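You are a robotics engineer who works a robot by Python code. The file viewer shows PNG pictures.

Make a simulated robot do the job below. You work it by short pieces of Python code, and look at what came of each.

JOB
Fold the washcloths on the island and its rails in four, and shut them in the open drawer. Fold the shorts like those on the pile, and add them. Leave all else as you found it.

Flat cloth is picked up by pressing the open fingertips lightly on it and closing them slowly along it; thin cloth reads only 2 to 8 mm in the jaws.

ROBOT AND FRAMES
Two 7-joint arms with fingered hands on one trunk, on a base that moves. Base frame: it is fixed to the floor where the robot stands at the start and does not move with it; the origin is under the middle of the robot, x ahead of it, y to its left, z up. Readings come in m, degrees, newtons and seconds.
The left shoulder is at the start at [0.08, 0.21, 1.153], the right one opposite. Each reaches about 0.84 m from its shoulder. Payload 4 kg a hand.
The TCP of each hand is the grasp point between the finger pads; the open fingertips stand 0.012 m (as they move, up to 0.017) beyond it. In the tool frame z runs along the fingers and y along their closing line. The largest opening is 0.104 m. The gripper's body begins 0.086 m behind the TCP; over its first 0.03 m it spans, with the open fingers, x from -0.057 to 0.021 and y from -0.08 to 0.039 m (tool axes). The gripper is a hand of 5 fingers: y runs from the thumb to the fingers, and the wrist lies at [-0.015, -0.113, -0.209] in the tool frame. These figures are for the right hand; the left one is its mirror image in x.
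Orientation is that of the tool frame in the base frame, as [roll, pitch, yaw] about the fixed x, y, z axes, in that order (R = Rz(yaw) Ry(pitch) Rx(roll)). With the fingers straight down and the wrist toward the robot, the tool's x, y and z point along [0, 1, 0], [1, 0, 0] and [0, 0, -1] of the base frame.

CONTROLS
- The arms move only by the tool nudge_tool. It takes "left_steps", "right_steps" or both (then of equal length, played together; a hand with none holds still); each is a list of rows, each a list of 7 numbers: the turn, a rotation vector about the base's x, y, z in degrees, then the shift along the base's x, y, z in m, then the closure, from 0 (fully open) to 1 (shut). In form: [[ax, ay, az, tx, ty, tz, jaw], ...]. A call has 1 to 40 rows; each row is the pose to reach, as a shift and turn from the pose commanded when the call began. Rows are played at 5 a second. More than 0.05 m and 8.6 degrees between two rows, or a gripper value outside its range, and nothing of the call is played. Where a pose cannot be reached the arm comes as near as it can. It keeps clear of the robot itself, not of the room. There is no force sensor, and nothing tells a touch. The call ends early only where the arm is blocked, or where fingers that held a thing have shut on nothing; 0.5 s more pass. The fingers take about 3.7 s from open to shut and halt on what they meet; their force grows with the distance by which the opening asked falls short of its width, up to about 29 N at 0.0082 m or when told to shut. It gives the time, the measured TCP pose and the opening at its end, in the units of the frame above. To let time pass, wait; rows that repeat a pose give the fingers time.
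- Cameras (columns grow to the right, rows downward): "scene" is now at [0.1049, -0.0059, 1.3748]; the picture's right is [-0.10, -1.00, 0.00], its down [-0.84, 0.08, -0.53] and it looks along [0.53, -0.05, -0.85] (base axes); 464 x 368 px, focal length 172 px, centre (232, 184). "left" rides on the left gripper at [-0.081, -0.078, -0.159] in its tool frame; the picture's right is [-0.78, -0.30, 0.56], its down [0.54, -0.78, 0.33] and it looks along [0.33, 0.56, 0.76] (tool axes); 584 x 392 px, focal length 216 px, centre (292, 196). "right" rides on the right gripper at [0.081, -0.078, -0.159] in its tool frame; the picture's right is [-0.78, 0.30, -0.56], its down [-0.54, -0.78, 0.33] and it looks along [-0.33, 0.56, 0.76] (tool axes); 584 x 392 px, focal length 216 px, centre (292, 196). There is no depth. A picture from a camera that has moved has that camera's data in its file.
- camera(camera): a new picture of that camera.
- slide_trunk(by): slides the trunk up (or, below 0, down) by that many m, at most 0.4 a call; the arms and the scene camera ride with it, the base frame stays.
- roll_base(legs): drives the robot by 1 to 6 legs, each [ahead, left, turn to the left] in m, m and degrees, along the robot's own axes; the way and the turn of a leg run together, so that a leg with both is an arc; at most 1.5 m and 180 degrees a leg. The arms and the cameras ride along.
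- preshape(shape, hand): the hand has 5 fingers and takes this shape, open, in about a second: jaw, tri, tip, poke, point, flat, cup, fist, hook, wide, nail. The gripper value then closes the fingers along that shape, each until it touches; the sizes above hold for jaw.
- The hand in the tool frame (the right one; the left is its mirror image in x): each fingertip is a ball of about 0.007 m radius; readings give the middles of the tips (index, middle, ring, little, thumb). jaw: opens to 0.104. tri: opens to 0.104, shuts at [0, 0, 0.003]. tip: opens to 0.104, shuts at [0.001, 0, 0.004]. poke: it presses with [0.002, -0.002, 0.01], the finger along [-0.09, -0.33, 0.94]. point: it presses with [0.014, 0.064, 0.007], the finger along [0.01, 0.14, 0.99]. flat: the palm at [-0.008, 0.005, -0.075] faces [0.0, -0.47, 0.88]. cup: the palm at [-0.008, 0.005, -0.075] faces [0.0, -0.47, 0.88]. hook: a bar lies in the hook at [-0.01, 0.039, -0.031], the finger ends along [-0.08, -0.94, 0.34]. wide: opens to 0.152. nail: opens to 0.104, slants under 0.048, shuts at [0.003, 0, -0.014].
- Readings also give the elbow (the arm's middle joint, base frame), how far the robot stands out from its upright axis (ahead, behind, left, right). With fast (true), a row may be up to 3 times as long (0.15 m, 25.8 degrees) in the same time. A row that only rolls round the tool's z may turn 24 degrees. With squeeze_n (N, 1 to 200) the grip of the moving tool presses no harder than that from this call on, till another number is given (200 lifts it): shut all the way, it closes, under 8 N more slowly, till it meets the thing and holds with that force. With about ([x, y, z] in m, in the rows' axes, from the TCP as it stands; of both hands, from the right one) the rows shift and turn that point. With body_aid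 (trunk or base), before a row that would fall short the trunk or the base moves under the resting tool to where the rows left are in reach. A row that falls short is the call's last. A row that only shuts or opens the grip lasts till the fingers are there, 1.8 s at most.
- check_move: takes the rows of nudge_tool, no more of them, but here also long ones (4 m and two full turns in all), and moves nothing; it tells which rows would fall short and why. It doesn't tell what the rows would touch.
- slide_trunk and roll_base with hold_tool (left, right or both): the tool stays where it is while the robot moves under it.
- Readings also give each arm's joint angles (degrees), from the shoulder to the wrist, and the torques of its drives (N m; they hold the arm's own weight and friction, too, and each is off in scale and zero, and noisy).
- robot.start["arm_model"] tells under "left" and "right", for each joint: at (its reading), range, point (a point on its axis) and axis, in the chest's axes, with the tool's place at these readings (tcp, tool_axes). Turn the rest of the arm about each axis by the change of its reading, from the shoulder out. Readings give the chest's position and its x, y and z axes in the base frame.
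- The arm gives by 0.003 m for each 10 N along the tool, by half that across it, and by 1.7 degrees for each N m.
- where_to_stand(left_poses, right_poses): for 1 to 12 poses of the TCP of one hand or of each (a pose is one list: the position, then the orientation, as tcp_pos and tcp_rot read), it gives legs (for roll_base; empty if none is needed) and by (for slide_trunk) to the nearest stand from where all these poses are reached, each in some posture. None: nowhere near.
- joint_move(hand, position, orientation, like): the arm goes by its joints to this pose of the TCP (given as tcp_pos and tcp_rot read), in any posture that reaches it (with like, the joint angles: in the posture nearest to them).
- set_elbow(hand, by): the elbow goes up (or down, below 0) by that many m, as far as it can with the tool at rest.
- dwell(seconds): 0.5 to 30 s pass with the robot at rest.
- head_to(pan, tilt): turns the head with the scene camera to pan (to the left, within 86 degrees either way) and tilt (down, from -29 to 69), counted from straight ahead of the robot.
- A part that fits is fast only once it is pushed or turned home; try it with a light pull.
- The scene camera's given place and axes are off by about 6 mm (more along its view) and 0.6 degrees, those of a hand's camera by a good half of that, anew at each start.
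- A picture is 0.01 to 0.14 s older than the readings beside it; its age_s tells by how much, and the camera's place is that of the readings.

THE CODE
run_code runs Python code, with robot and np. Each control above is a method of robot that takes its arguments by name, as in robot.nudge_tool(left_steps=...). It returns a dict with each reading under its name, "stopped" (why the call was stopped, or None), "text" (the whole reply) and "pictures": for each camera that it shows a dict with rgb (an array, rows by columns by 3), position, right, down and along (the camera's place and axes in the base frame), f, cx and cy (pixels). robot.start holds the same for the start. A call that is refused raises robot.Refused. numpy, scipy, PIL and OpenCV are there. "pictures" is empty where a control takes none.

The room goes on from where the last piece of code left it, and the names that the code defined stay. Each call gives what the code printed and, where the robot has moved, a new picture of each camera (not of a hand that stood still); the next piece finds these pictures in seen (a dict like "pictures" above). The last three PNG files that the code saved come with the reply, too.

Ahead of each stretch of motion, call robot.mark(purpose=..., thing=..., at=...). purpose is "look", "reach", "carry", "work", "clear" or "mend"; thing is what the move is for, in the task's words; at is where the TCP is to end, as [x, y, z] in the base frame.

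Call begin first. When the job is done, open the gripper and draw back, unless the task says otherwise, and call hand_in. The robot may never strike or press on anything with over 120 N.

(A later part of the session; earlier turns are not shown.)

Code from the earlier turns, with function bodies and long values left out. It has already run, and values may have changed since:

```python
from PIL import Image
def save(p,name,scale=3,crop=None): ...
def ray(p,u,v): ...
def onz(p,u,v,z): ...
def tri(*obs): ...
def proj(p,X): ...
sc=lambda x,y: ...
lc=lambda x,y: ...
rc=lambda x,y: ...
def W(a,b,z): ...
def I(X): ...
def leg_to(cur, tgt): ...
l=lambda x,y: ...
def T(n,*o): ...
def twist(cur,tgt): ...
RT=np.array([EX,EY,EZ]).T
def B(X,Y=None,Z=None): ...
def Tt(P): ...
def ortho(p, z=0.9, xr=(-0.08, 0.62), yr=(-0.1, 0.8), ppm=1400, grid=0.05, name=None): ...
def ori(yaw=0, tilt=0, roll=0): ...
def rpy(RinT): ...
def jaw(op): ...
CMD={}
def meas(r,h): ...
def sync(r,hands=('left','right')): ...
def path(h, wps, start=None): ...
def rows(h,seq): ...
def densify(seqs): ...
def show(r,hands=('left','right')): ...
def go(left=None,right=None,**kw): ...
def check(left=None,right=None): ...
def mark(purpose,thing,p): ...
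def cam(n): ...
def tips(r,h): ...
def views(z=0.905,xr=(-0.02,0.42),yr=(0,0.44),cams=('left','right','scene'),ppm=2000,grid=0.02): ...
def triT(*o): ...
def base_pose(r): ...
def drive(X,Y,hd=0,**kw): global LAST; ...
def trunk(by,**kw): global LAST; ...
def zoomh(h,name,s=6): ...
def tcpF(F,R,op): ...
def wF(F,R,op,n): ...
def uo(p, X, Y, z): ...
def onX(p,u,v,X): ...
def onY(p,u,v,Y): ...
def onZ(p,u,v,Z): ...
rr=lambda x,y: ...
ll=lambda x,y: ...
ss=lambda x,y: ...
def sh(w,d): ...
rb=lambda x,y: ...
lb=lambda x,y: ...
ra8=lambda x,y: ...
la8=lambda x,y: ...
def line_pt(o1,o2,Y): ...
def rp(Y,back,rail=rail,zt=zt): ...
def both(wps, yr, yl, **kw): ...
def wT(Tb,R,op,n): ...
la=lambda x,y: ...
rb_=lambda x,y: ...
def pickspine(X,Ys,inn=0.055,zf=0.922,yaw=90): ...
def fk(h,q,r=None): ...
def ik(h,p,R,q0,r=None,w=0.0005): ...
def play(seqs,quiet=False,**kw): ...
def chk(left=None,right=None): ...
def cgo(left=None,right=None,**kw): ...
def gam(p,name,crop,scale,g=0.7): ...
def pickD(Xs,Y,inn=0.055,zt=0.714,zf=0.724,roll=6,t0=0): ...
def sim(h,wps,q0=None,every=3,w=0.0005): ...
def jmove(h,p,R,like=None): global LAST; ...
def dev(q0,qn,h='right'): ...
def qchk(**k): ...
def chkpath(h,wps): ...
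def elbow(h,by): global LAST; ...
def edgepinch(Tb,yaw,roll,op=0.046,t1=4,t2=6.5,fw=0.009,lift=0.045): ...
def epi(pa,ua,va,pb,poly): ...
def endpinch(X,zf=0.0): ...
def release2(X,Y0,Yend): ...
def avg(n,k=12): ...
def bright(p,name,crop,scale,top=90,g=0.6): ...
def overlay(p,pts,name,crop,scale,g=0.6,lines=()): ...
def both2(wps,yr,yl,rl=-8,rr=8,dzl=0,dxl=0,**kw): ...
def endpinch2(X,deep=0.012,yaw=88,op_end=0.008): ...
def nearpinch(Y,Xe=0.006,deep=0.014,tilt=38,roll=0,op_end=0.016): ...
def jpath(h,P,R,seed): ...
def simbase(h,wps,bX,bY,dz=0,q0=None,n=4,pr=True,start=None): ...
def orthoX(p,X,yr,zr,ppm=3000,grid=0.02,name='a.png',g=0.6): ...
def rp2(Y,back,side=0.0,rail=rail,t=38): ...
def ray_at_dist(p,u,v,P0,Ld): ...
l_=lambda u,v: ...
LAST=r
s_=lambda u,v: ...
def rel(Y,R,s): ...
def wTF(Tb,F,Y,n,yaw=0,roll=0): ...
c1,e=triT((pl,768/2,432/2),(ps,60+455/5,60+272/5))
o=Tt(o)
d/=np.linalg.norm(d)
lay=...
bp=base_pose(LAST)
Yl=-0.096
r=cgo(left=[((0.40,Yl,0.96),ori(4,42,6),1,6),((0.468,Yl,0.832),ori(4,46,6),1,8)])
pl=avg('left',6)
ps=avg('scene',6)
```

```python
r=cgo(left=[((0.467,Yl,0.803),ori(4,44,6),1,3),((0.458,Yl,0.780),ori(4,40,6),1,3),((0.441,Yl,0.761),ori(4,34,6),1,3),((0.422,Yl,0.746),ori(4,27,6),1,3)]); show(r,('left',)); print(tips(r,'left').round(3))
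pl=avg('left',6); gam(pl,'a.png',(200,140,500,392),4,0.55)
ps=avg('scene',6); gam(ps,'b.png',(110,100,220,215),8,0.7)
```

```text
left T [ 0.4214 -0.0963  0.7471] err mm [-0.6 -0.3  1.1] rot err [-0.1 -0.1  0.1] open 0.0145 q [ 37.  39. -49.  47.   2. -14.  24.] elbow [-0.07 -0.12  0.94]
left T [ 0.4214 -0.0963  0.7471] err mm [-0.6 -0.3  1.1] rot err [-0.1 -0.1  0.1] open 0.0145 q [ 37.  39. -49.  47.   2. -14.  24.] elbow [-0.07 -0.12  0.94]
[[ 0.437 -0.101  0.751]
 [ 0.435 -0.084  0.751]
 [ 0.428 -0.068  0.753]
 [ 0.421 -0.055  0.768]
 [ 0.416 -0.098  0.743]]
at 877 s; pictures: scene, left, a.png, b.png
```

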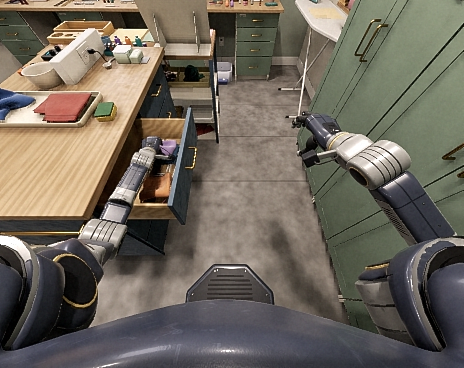

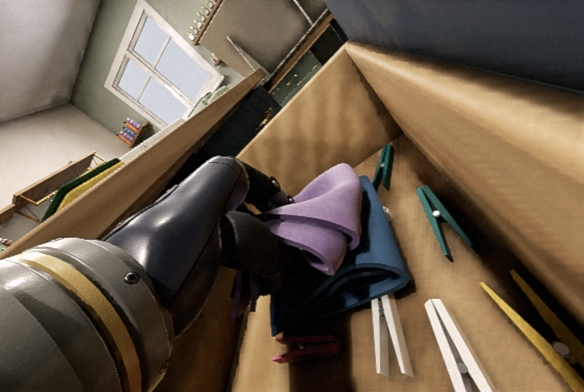

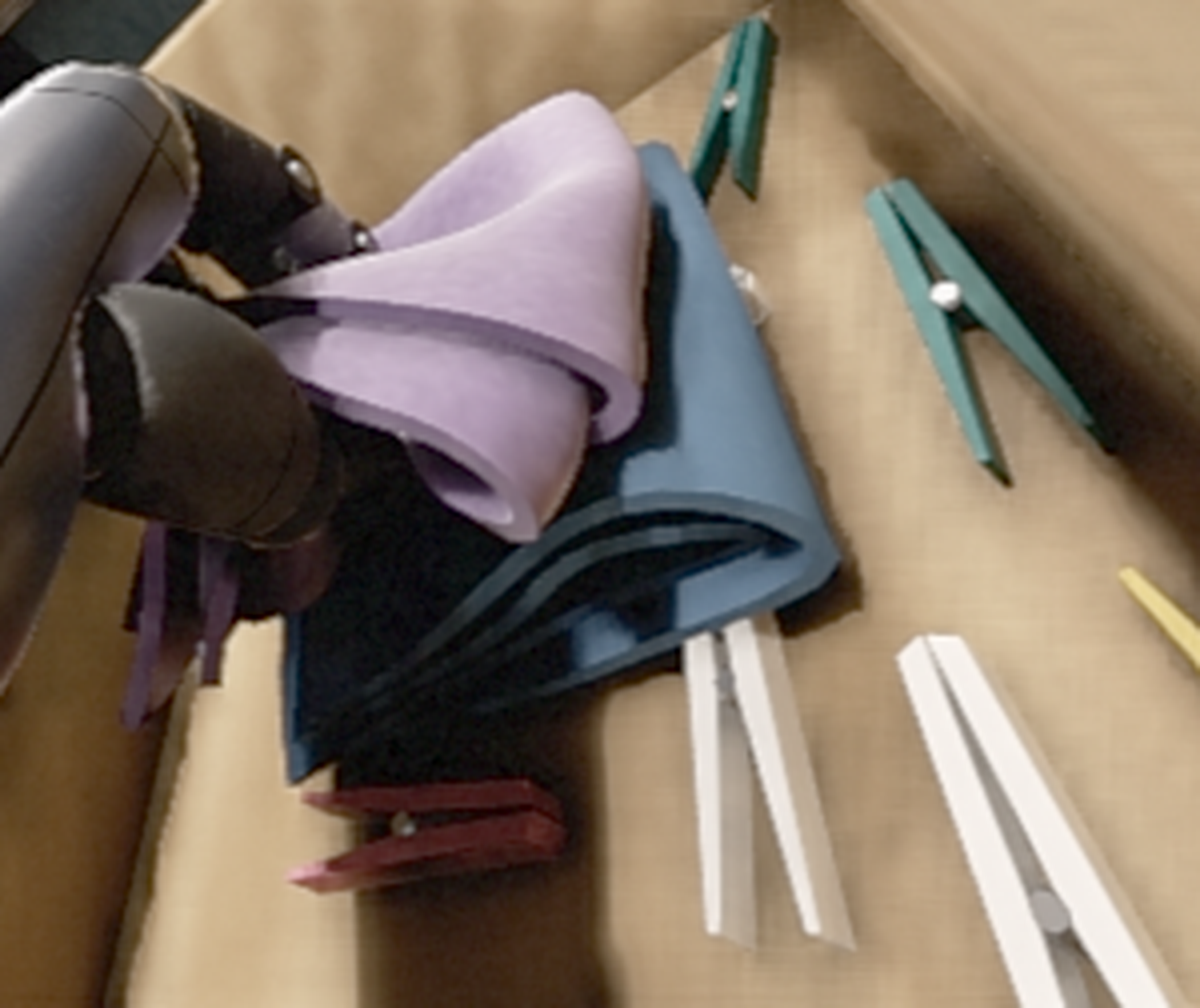

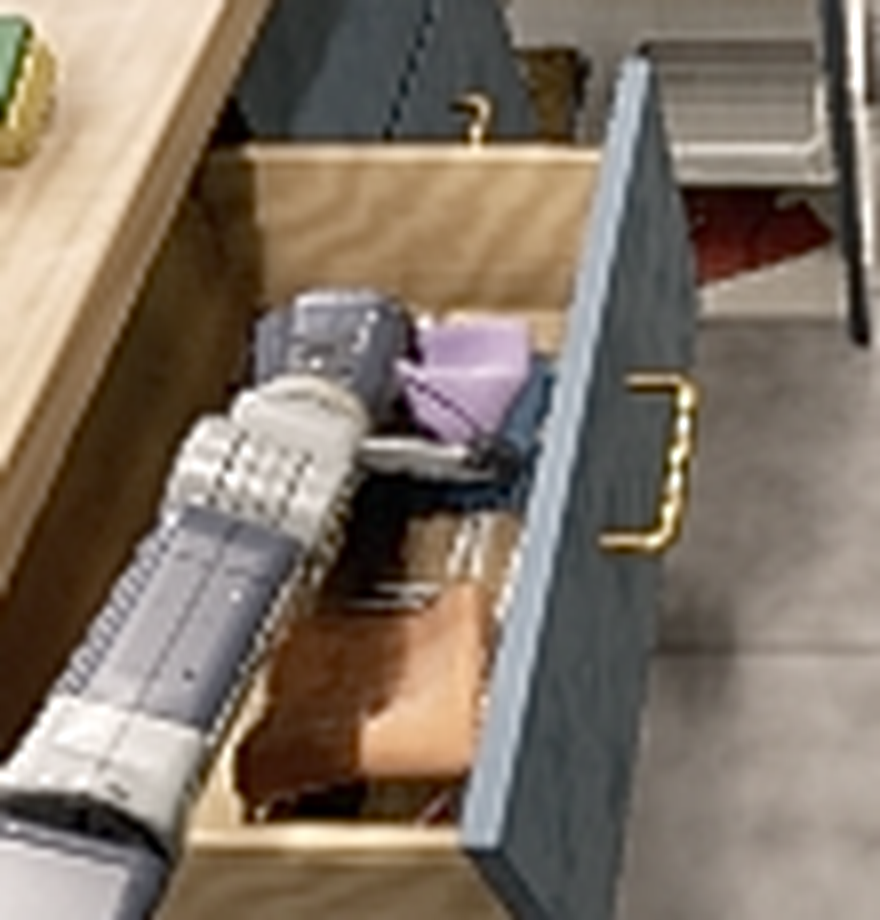

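```python
Yl=-0.099
r=cgo(left=[((0.414,Yl,0.739),ori(4,25,6),1,2)])
mark('clear','purple washcloth',(0.34,Yl,0.88))
r=cgo(left=[((0.406,Yl,0.739),ori(4,25,6),jaw(0.030),3),((0.386,Yl,0.742),ori(4,27,6),jaw(0.046),3),((0.362,Yl,0.748),ori(4,29,6),jaw(0.062),4),((0.352,Yl,0.80),ori(4,27,6),jaw(0.066),3),((0.34,Yl,0.88),ori(4,22,6),jaw(0.066),4)]); show(r,('left',))
pl=avg('left',6); gam(pl,'a.png',(240,170,500,392),4,0.55)
ps=avg('scene',6); gam(ps,'b.png',(110,100,220,215),8,0.7)
ortho(pl,0.73,(0.3,0.6),(-0.24,0.04),3000,0.02,'c.png')
```

```text
left T [ 0.4132 -0.0989  0.7397] err mm [-0.8  0.1  0.7] rot err [ 0.1 -0.2  0.1] open 0.0145 q [ 38.  39. -50.  48.   3. -16.  23.] elbow [-0.08 -0.12  0.93]
left T [ 0.3396 -0.0989  0.8802] err mm [-0.4  0.1  0.2] rot err [ 0.  -0.1  0.1] open 0.065 q [ 57.  38. -58.  87.  15. -49.  12.] elbow [-0.13 -0.08  0.93]
left T [ 0.3396 -0.0989  0.8802] err mm [-0.4  0.1  0.2] rot err [ 0.  -0.1  0.1] open 0.065 q [ 57.  38. -58.  87.  15. -49.  12.] elbow [-0.13 -0.08  0.93]
at 882 s; pictures: scene, left, a.png, b.png, c.png
```

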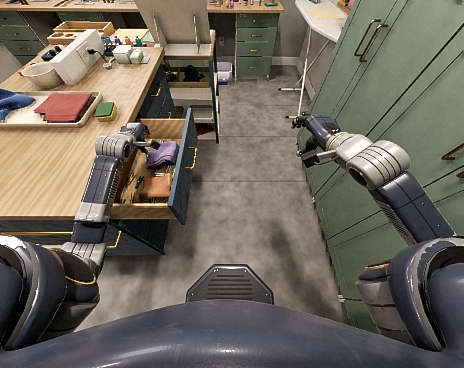

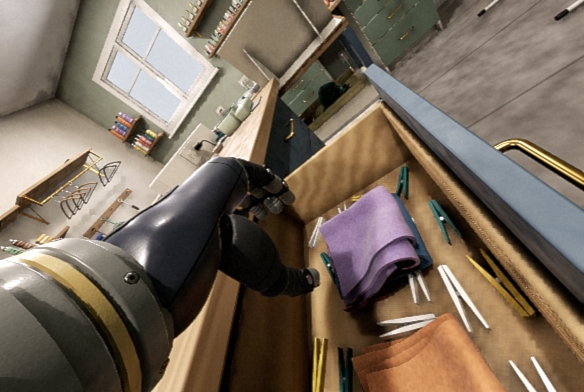

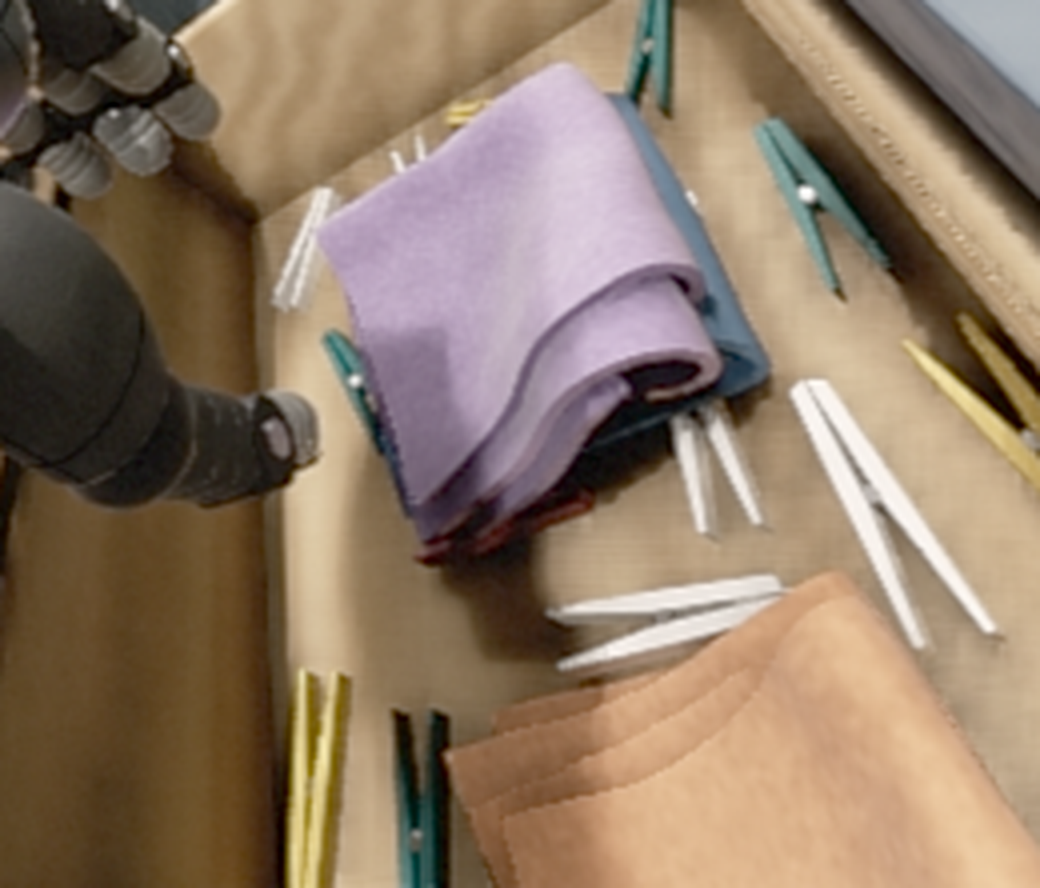

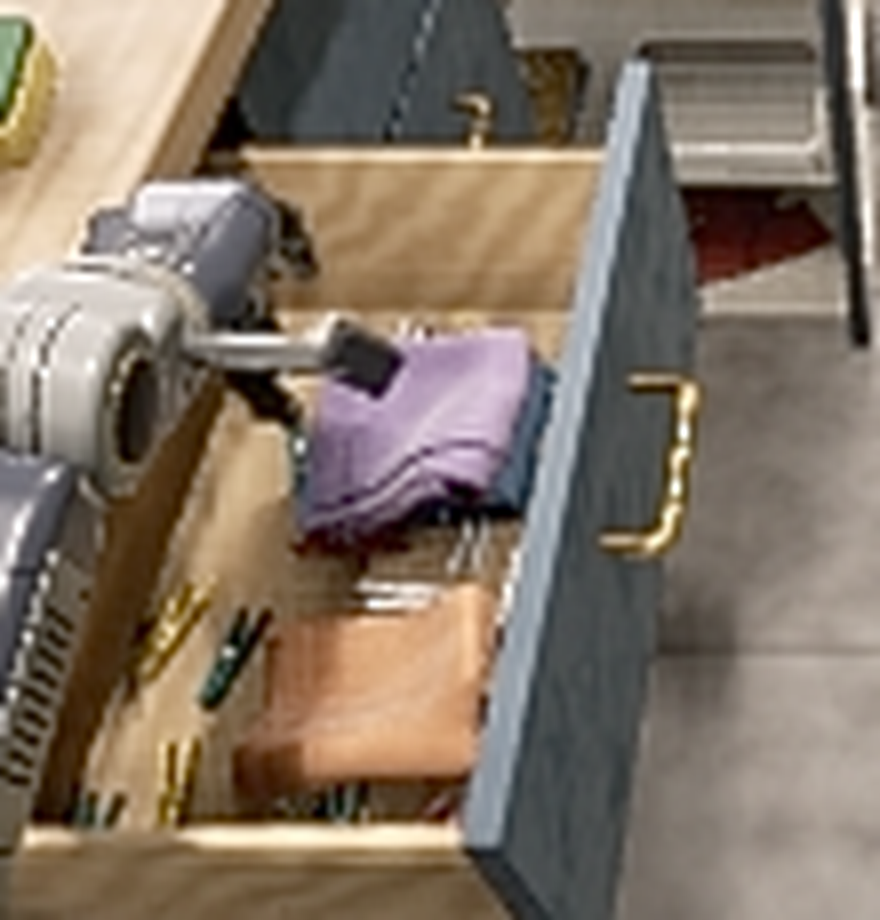

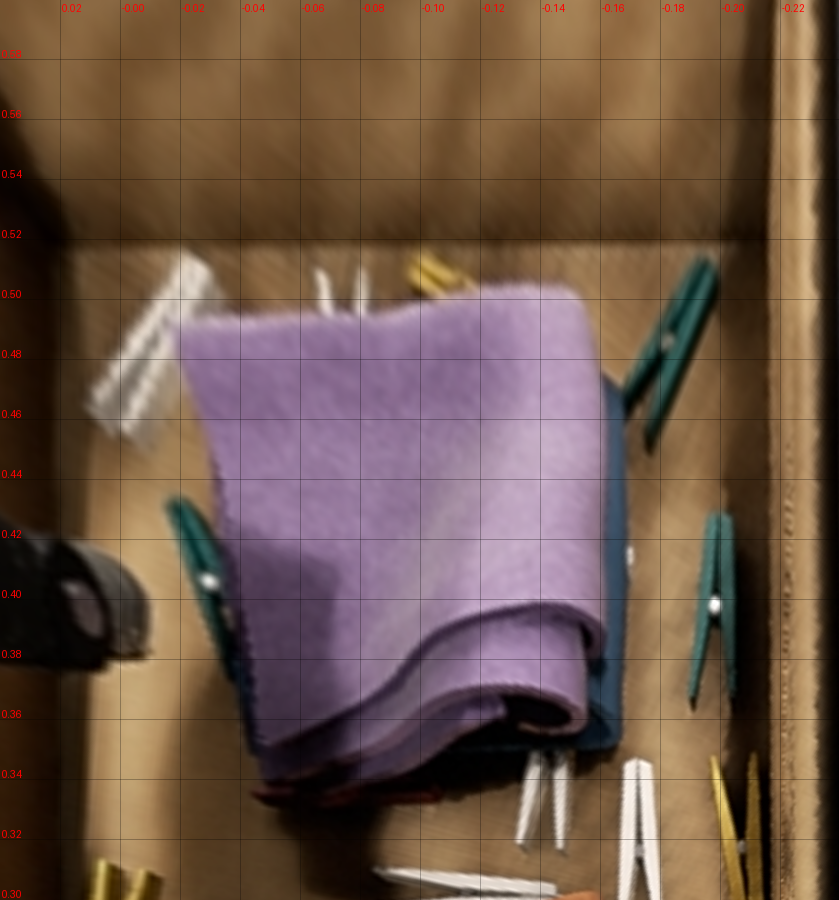

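```python
bp=base_pose(LAST)
wl=[((0.29,-0.12,0.97),ori(3,28,0),jaw(0.06),4),((0.205,-0.21,1.02),ori(0,36,-8),jaw(0.05),7)]
sim('left',wl)
mark('clear','purple washcloth',wl[-1][0])
r=cgo(left=wl)
mark('reach','beige washcloth',(-0.10,0.58,1.02))
r=drive(-0.59,0.35); show(r)
ps=avg('scene',10); gam(ps,'a.png',(150,130,310,250),7,0.55)
```

```text
[ 0.3  -0.11  0.95] [ 63.  37. -57. 100.  24. -56.  10.] 0.0 elb [-0.14 -0.08  0.93] wr [ 0.11 -0.11  1.09]
[ 0.26 -0.15  0.99] [ 69.  33. -57. 114.  27. -61.   9.] 0.0 elb [-0.17 -0.09  0.92] wr [ 0.06 -0.13  1.11]
[ 0.22 -0.2   1.01] [ 72.  25. -60. 126.  26. -64.   9.] 0.0 elb [-0.19 -0.12  0.9 ] wr [ 0.01 -0.16  1.12]
[ 0.2  -0.21  1.02] [ 75.  20. -62. 129.  28. -63.   5.] 0.0 elb [-0.2  -0.14  0.89] wr [-0.01 -0.17  1.12]
left T [ 0.2048 -0.2107  1.0201] err mm [-0.2 -0.7  0.1] rot err [-0.   0.2 -0.1] open 0.05 q [ 77.  21. -64. 130.  28. -63.   6.] elbow [-0.2  -0.14  0.89]
base [-0.589  0.338  0.4  ] None
left T [-0.0997  0.5821  1.0201] err mm [0. 0. 0.] rot err [0. 0. 0.] open 0.05 q [ 77.  21. -64. 130.  28. -63.   6.] elbow [-0.51  0.65  0.89]
right T [-0.0967  0.1423  1.0294] err mm [0. 0. 0.] rot err [0. 0. 0.] open 0.0685 q [ 77.  58. -80. 129.  34. -58.  38.] elbow [-0.47 -0.12  1.01]
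at 890 s; pictures: scene, right, left, a.png
```

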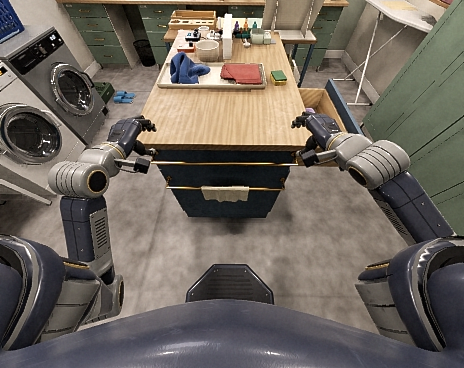

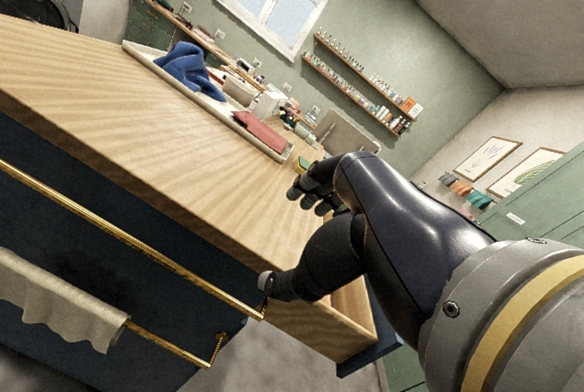

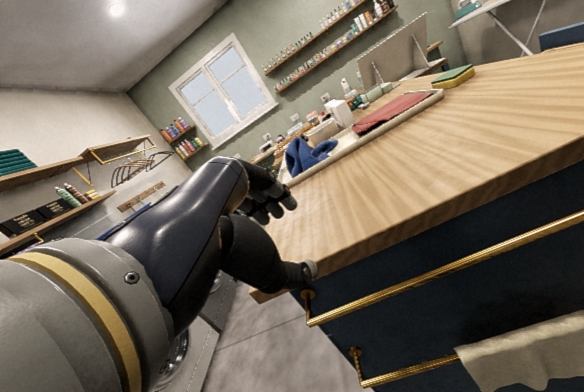

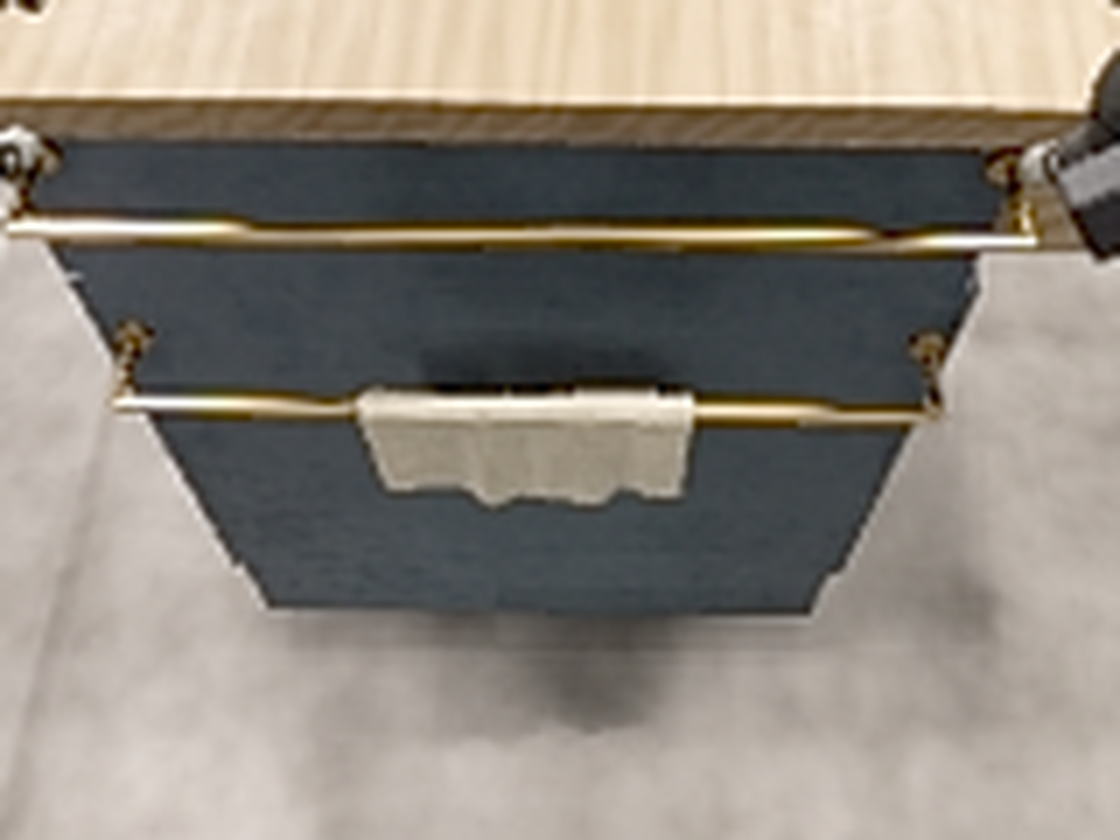

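```python
pl=avg('left',10); pr=avg('right',10); ps=avg('scene',16)
KEEP={'l1':pl,'r1':pr,'s1':ps}
ims=[ortho(p,0.9,(-0.06,0.06),(-0.05,0.8),1300,0.02)[0] for p in (pl,pr,ps)]
W=ims[0].width; im=Image.new('RGB',(W,sum(i.height for i in ims))); y=0
for i in ims: im.paste(i,(0,y)); y+=i.height
im.save('a.png')
orthoX(pr,-0.024,(0.18,0.52),(0.42,0.66),3000,0.02,'b.png')
orthoX(ps,-0.024,(0.18,0.52),(0.42,0.66),3000,0.02,'c.png')
```

```text
at 890 s; pictures: a.png, b.png, c.png
```

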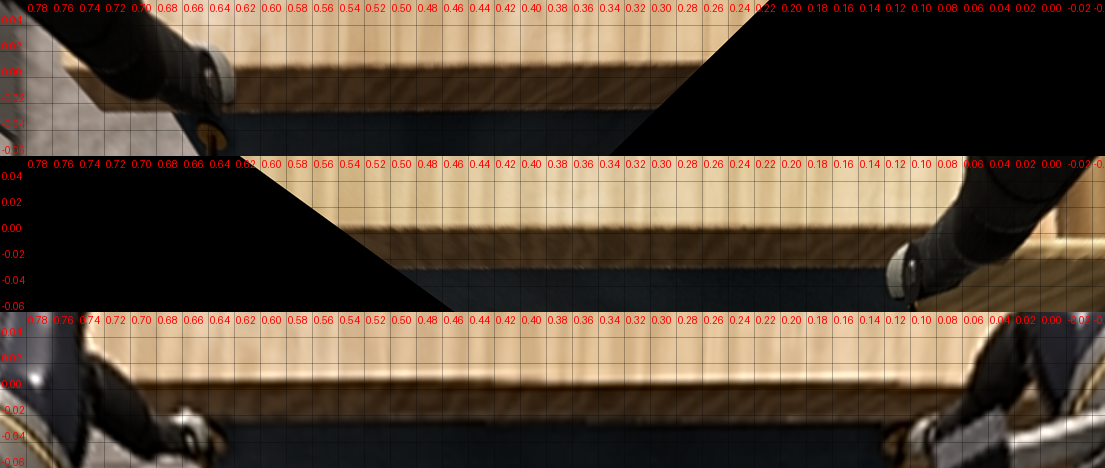

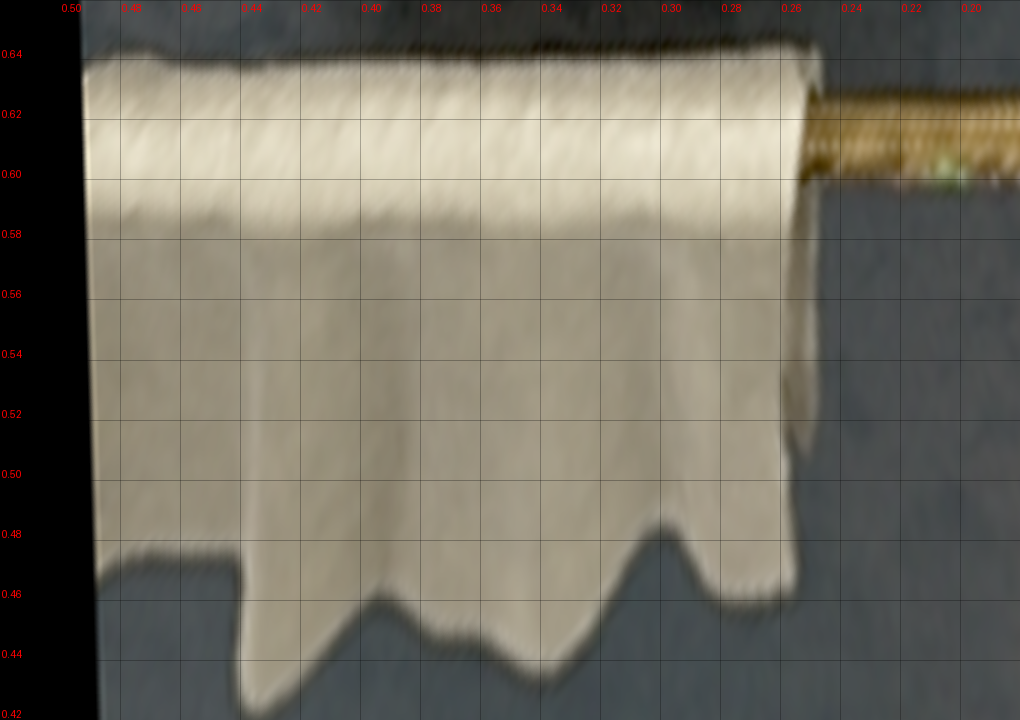

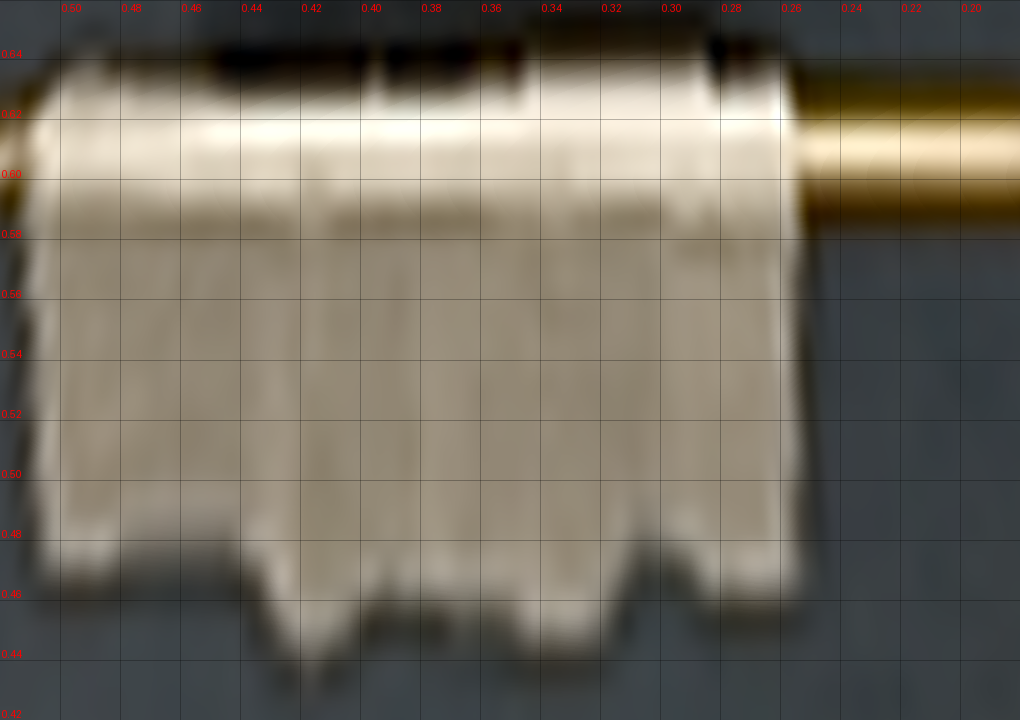

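```python
wl=[((-0.115,0.565,0.90),ori(0,38,-8),jaw(0.045),6),((-0.105,0.535,0.68),ori(0,40,-8),jaw(0.04),11)]
wr=[((-0.115,0.17,0.90),ori(0,36,8),jaw(0.045),6),((-0.105,0.215,0.68),ori(0,40,8),jaw(0.04),11)]
sim('left',wl+[(rp2(0.479,0.0,rail=np.array([-0.018,0.606])),ori(0,38,-11),0,6)]);print()
sim('right',wr+[(rp2(0.281,0.0,rail=np.array([-0.018,0.606])),ori(0,38,11),0,6)])
print(chk(wl,wr), LAST['chest position'])
```

```text
[-0.11  0.58  0.98] [ 84.  -2. -63. 127.  30. -59. -20.] 0.0 elb [-0.53  0.53  0.88] wr [-0.32  0.62  1.07]
[-0.12  0.56  0.9 ] [ 77. -22. -46. 120.  43. -52. -53.] 0.0 elb [-0.55  0.43  0.9 ] wr [-0.33  0.61  0.99]
[-0.11  0.56  0.84] [ 74. -26. -39. 109.  55. -46. -71.] 0.0 elb [-0.56  0.41  0.91] wr [-0.33  0.6   0.93]
[-0.11  0.55  0.77] [ 74. -25. -37.  97.  70. -42. -89.] 0.0 elb [-0.56  0.41  0.91] wr [-0.33  0.6   0.86]
[-0.11  0.54  0.71] [  77.  -23.  -39.   83.   83.  -41. -106.] 0.0 elb [-0.55  0.42  0.91] wr [-0.33  0.59  0.8 ]
[-0.1   0.53  0.66] [  85.  -20.  -47.   69.   95.  -40. -121.] 0.0 elb [-0.54  0.44  0.9 ] wr [-0.32  0.57  0.75]
[-0.04  0.49  0.62] [ 107.  -12.  -90.   53.  132.  -23. -147.] 0.13 elb [-0.51  0.48  0.88] wr [-0.26  0.52  0.72]
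[-0.02  0.48  0.61] [ 107.  -16.  -90.   53.  139.  -18. -156.] 0.331 elb [-0.51  0.46  0.89] wr [-0.25  0.5   0.73]

[-0.11  0.15  0.98] [ 86.  43. -97. 130.  13. -52.  40.] 0.0 elb [-0.51 -0.08  0.96] wr [-0.31  0.1   1.09]
[-0.12  0.17  0.9 ] [ 107.   33. -128.  123.  -17.  -36.   51.] 0.0 elb [-0.57 -0.03  0.93] wr [-0.33  0.13  1.  ]
[-0.11  0.18  0.84] [ 107.   34. -137.  112.  -43.  -30.   77.] 0.0 elb [-0.57 -0.04  0.93] wr [-0.33  0.14  0.93]
[-0.11  0.19  0.77] [ 107.   30. -142.   98.  -70.  -27.  102.] 0.0 elb [-0.57 -0.03  0.92] wr [-0.33  0.15  0.86]
[-0.11  0.2   0.71] [ 101.   26. -142.   84.  -90.  -31.  124.] 0.0 elb [-0.55 -0.01  0.91] wr [-0.33  0.16  0.8 ]
[-0.1   0.22  0.66] [  91.   19. -134.   69. -103.  -34.  138.] 0.0 elb [-0.52  0.02  0.9 ] wr [-0.32  0.18  0.75]
[-0.04  0.27  0.62] [  32.   20.  -89.   45. -100.  -39.  150.] 0.0 elb [-0.43  0.06  0.89] wr [-0.26  0.22  0.71]
[-0.02  0.28  0.61] [ 15.  25. -83.  34. -94. -41. 157.] 0.0 elb [-0.39  0.08  0.9 ] wr [-0.23  0.23  0.7 ]
True [0.8761, 1.0049, 1.1756]
at 890 s; pictures: scene
```

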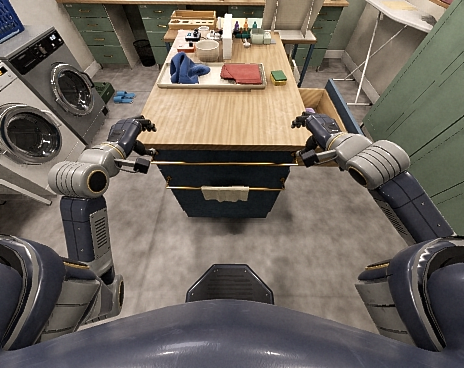

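```python
print(tips(LAST,'left').round(3)[:,0].max(),tips(LAST,'right').round(3)[:,0].max())
mark('reach','beige washcloth',(-0.10,0.58,0.68))
r=trunk(-0.34); show(r)
pl=avg('left',10); pr=avg('right',10); ps=avg('scene',10)
gam(pl,'a.png',(284,120,584,392),4,0.55); gam(pr,'b.png',(0,120,300,392),4,0.55); gam(ps,'c.png',(150,90,310,230),7,0.55)
```

```text
-0.071 -0.055
chest z 0.8353 None
left T [-0.101   0.5824  0.6811] err mm [0. 0. 0.] rot err [0. 0. 0.] open 0.05 q [ 76.  21. -63. 130.  28. -63.   7.] elbow [-0.51  0.65  0.55]
right T [-0.0974  0.1431  0.6903] err mm [0. 0. 0.] rot err [0. 0. 0.] open 0.0685 q [ 77.  58. -80. 129.  34. -58.  38.] elbow [-0.47 -0.12  0.67]
at 894 s; pictures: scene, right, left, a.png, b.png, c.png
```

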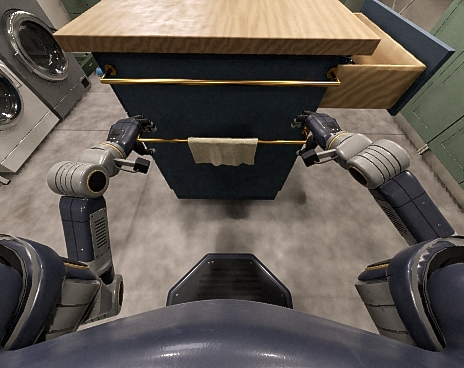

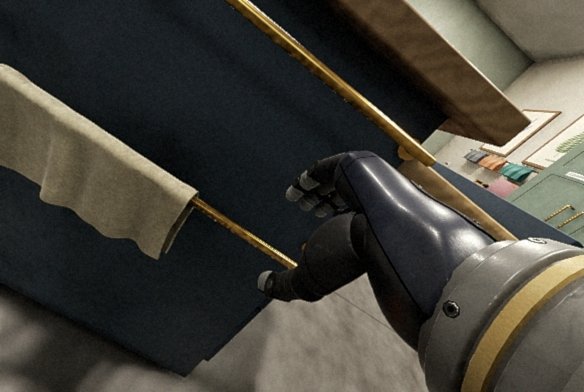

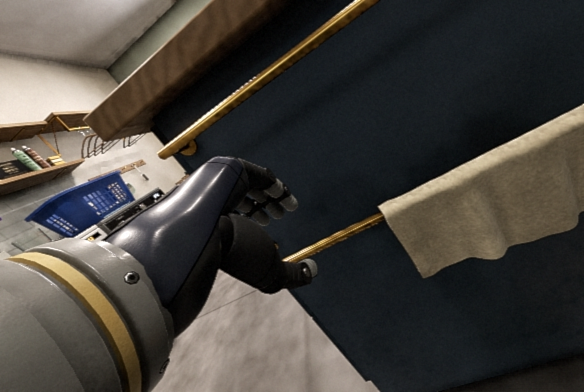

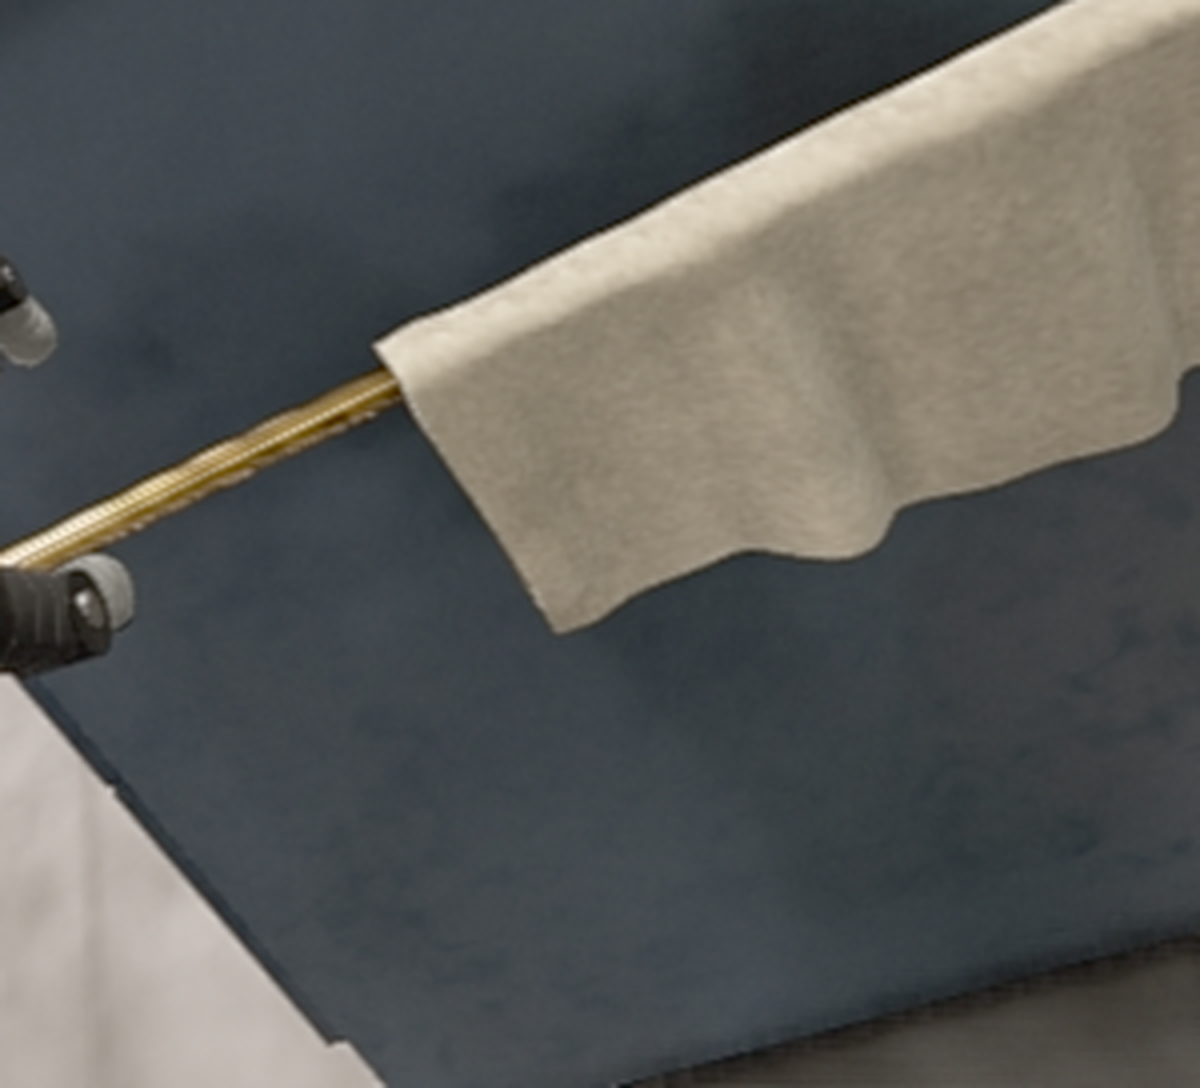

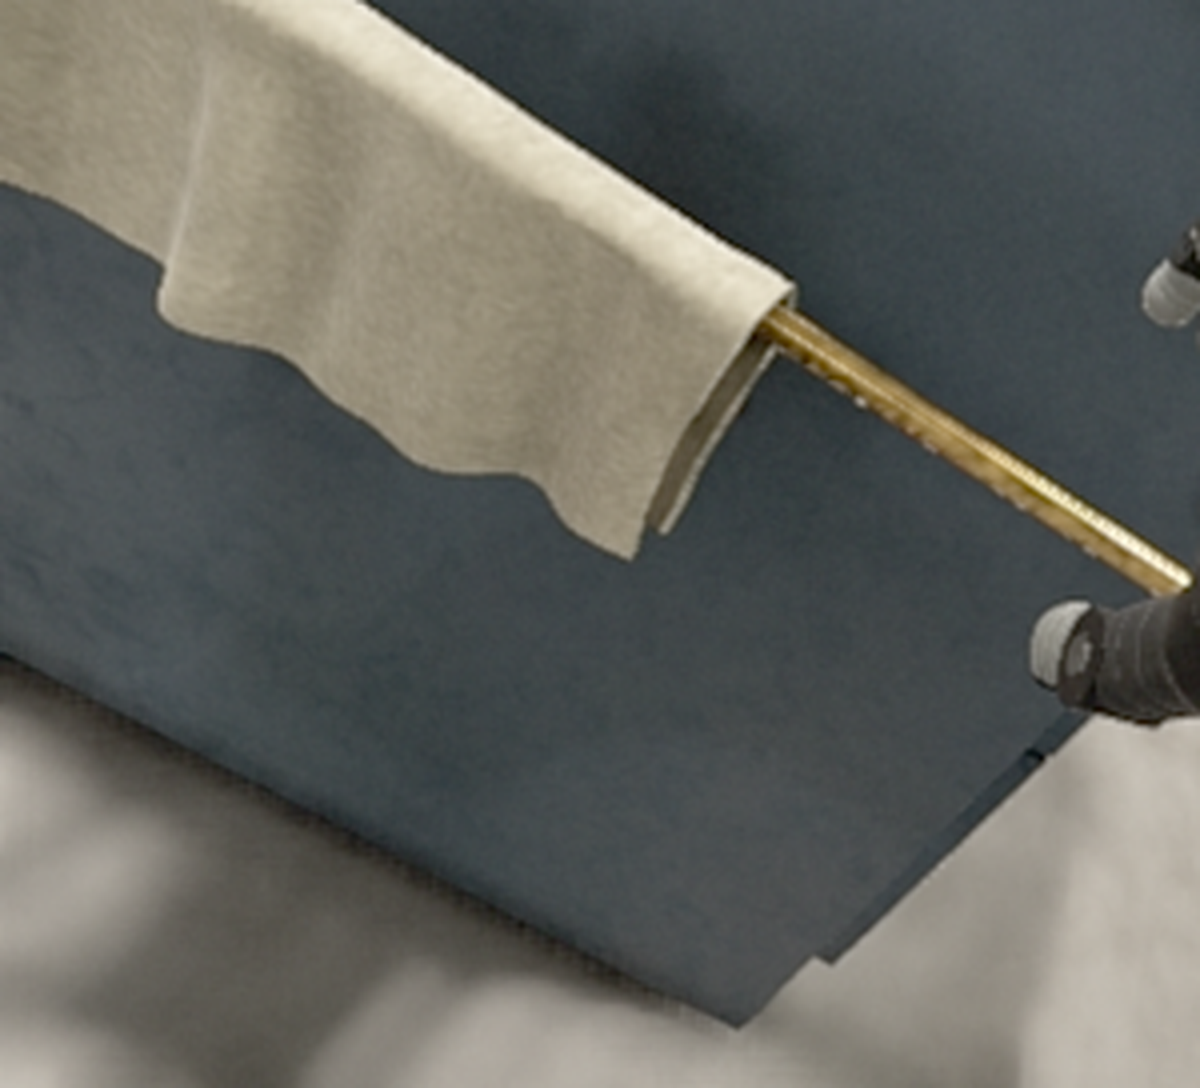

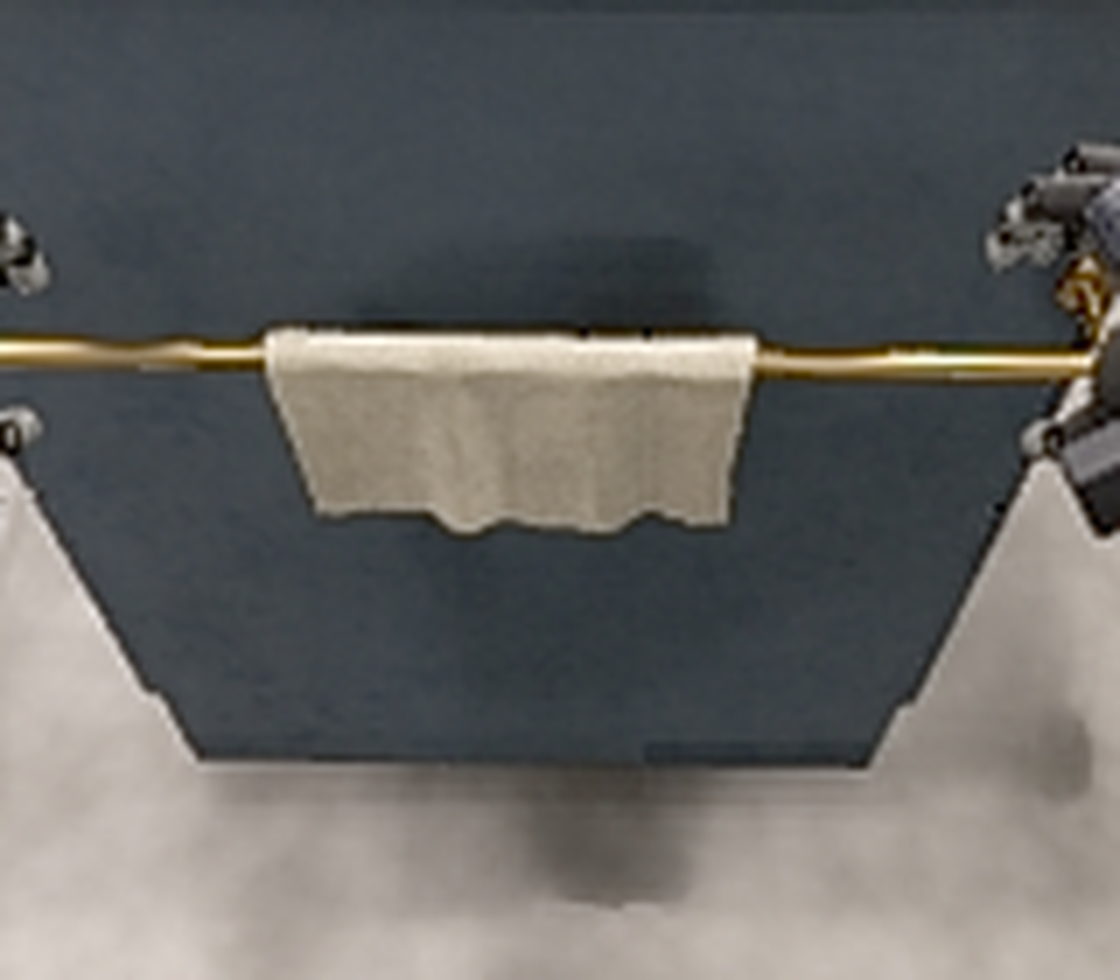

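```python
KEEP.update({'l2':pl,'r2':pr,'s2':ps})
gam(KEEP['r1'],'a.png',(70,290,170,380),10,0.55); gam(pr,'b.png',(135,175,235,275),10,0.55); gam(KEEP['l1'],'c.png',(420,312,520,392),10,0.55)
```

```text
at 894 s; pictures: a.png, b.png, c.png
```

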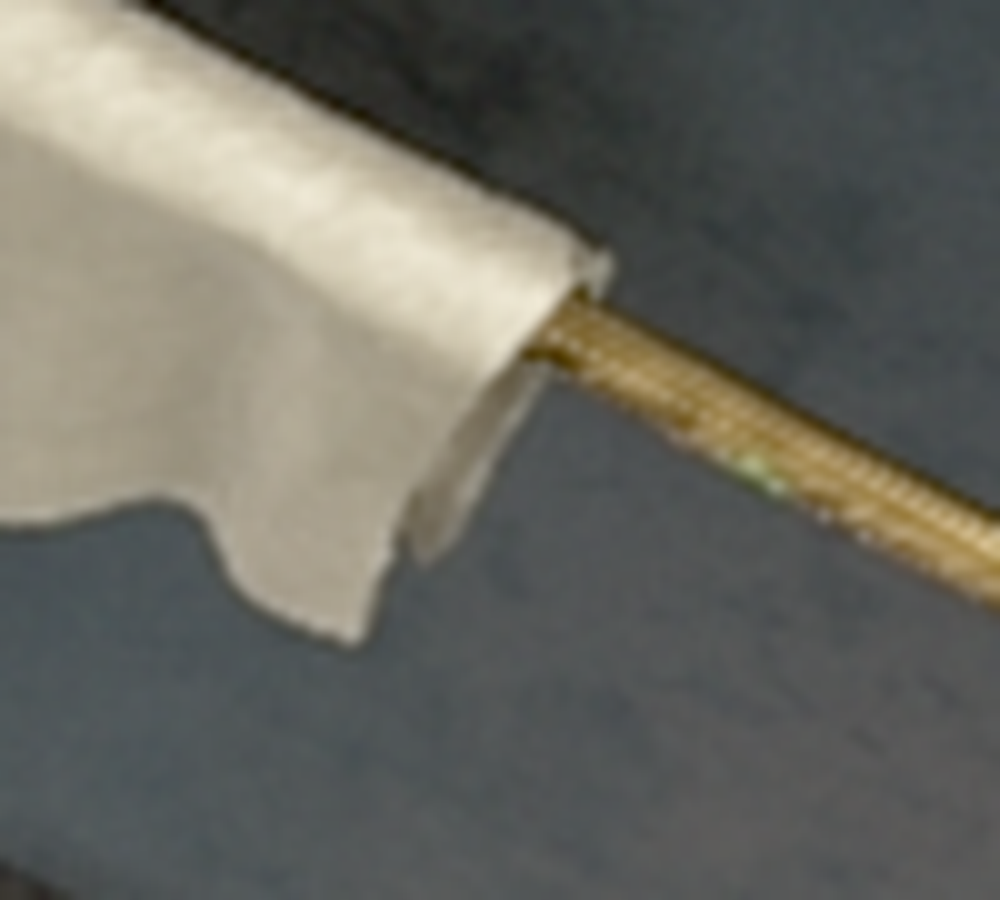

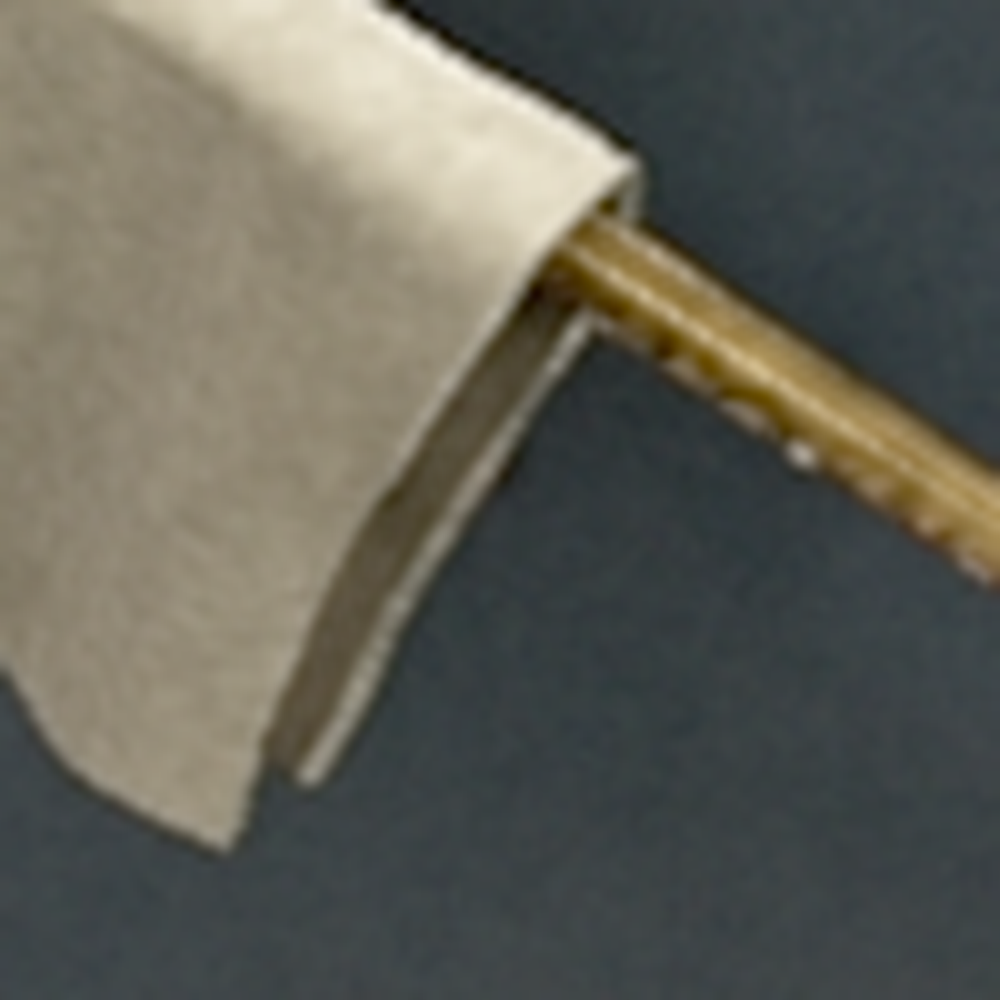

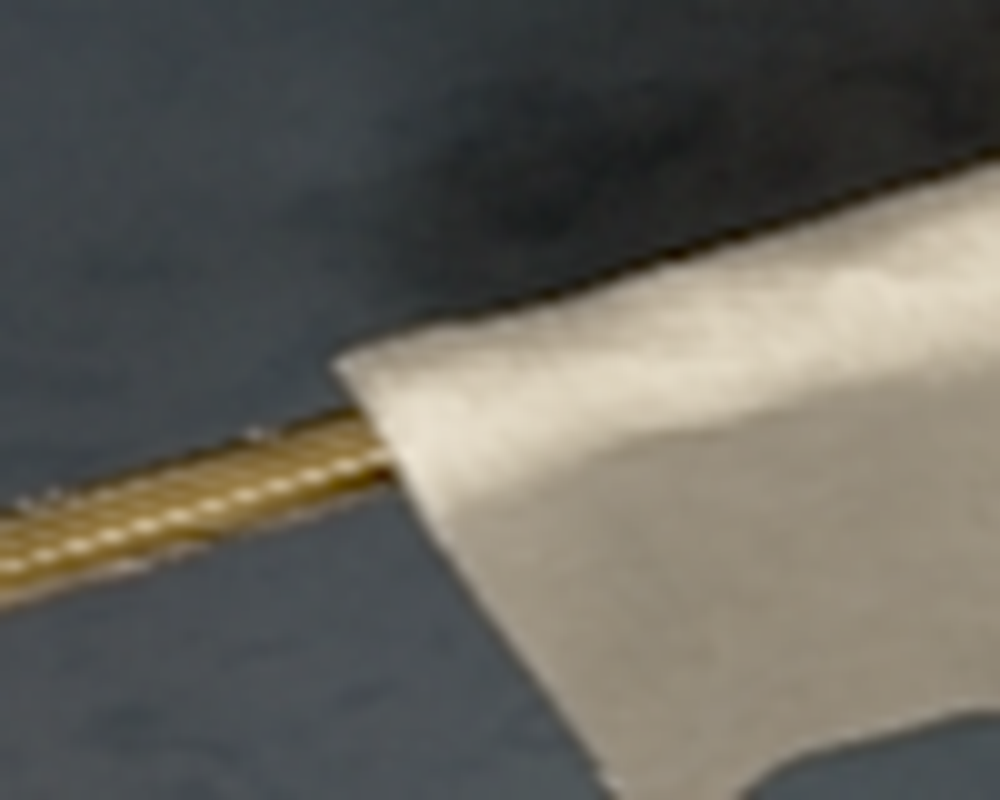

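```python
r1=KEEP['r1'];l1=KEEP['l1']
print('front R',triT((r1,70+35.7,290+64.7),(pr,135+22.8,175+85.5)))
print('back R',triT((r1,70+42.5,290+56.8),(pr,135+31,175+78.8)))
print('apex R',triT((r1,70+57.8,290+24.5),(pr,135+63.5,175+15.7)))
print('rail R',triT((r1,70+55,290+32.5),(pr,135+57,175+24.5)))
print('rail L',triT((l1,420+38,312+44),(pl,284+395/4,120+385/4)))
print('apex L',triT((l1,420+33.5,312+36.5),(pl,284+374/4,120+347/4)))
print('front L',triT((pl,284+558/4,120+634/4),(ps,150+318/7,90+515/7)))
print('front R',triT((pr,135+22.8,175+85.5),(ps,150+727/7,90+524/7)))
print('wave',triT((pl,284+850/4,120+558/4),(pr,175/4,120+328/4)))
```

```text
front R (array([-0.028,  0.253,  0.476]), [0.0007, 0.0007])
back R (array([-0.012,  0.252,  0.477]), [0.0014, 0.0014])
apex R (array([-0.008,  0.256,  0.609]), [0.0019, 0.0019])
rail R (array([-0.018,  0.253,  0.599]), [0.0003, 0.0003])
rail L (array([-0.008,  0.5  ,  0.594]), [0.0011, 0.0011])
apex L (array([-0.001,  0.5  ,  0.606]), [0.0008, 0.0008])
front L (array([-0.044,  0.495,  0.505]), [0.002, 0.002])
front R (array([-0.027,  0.253,  0.475]), [0.0001, 0.0001])
wave (array([-0.045,  0.41 ,  0.488]), [0.0034, 0.0034])
at 894 s; pictures: none, as the robot has not moved
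```

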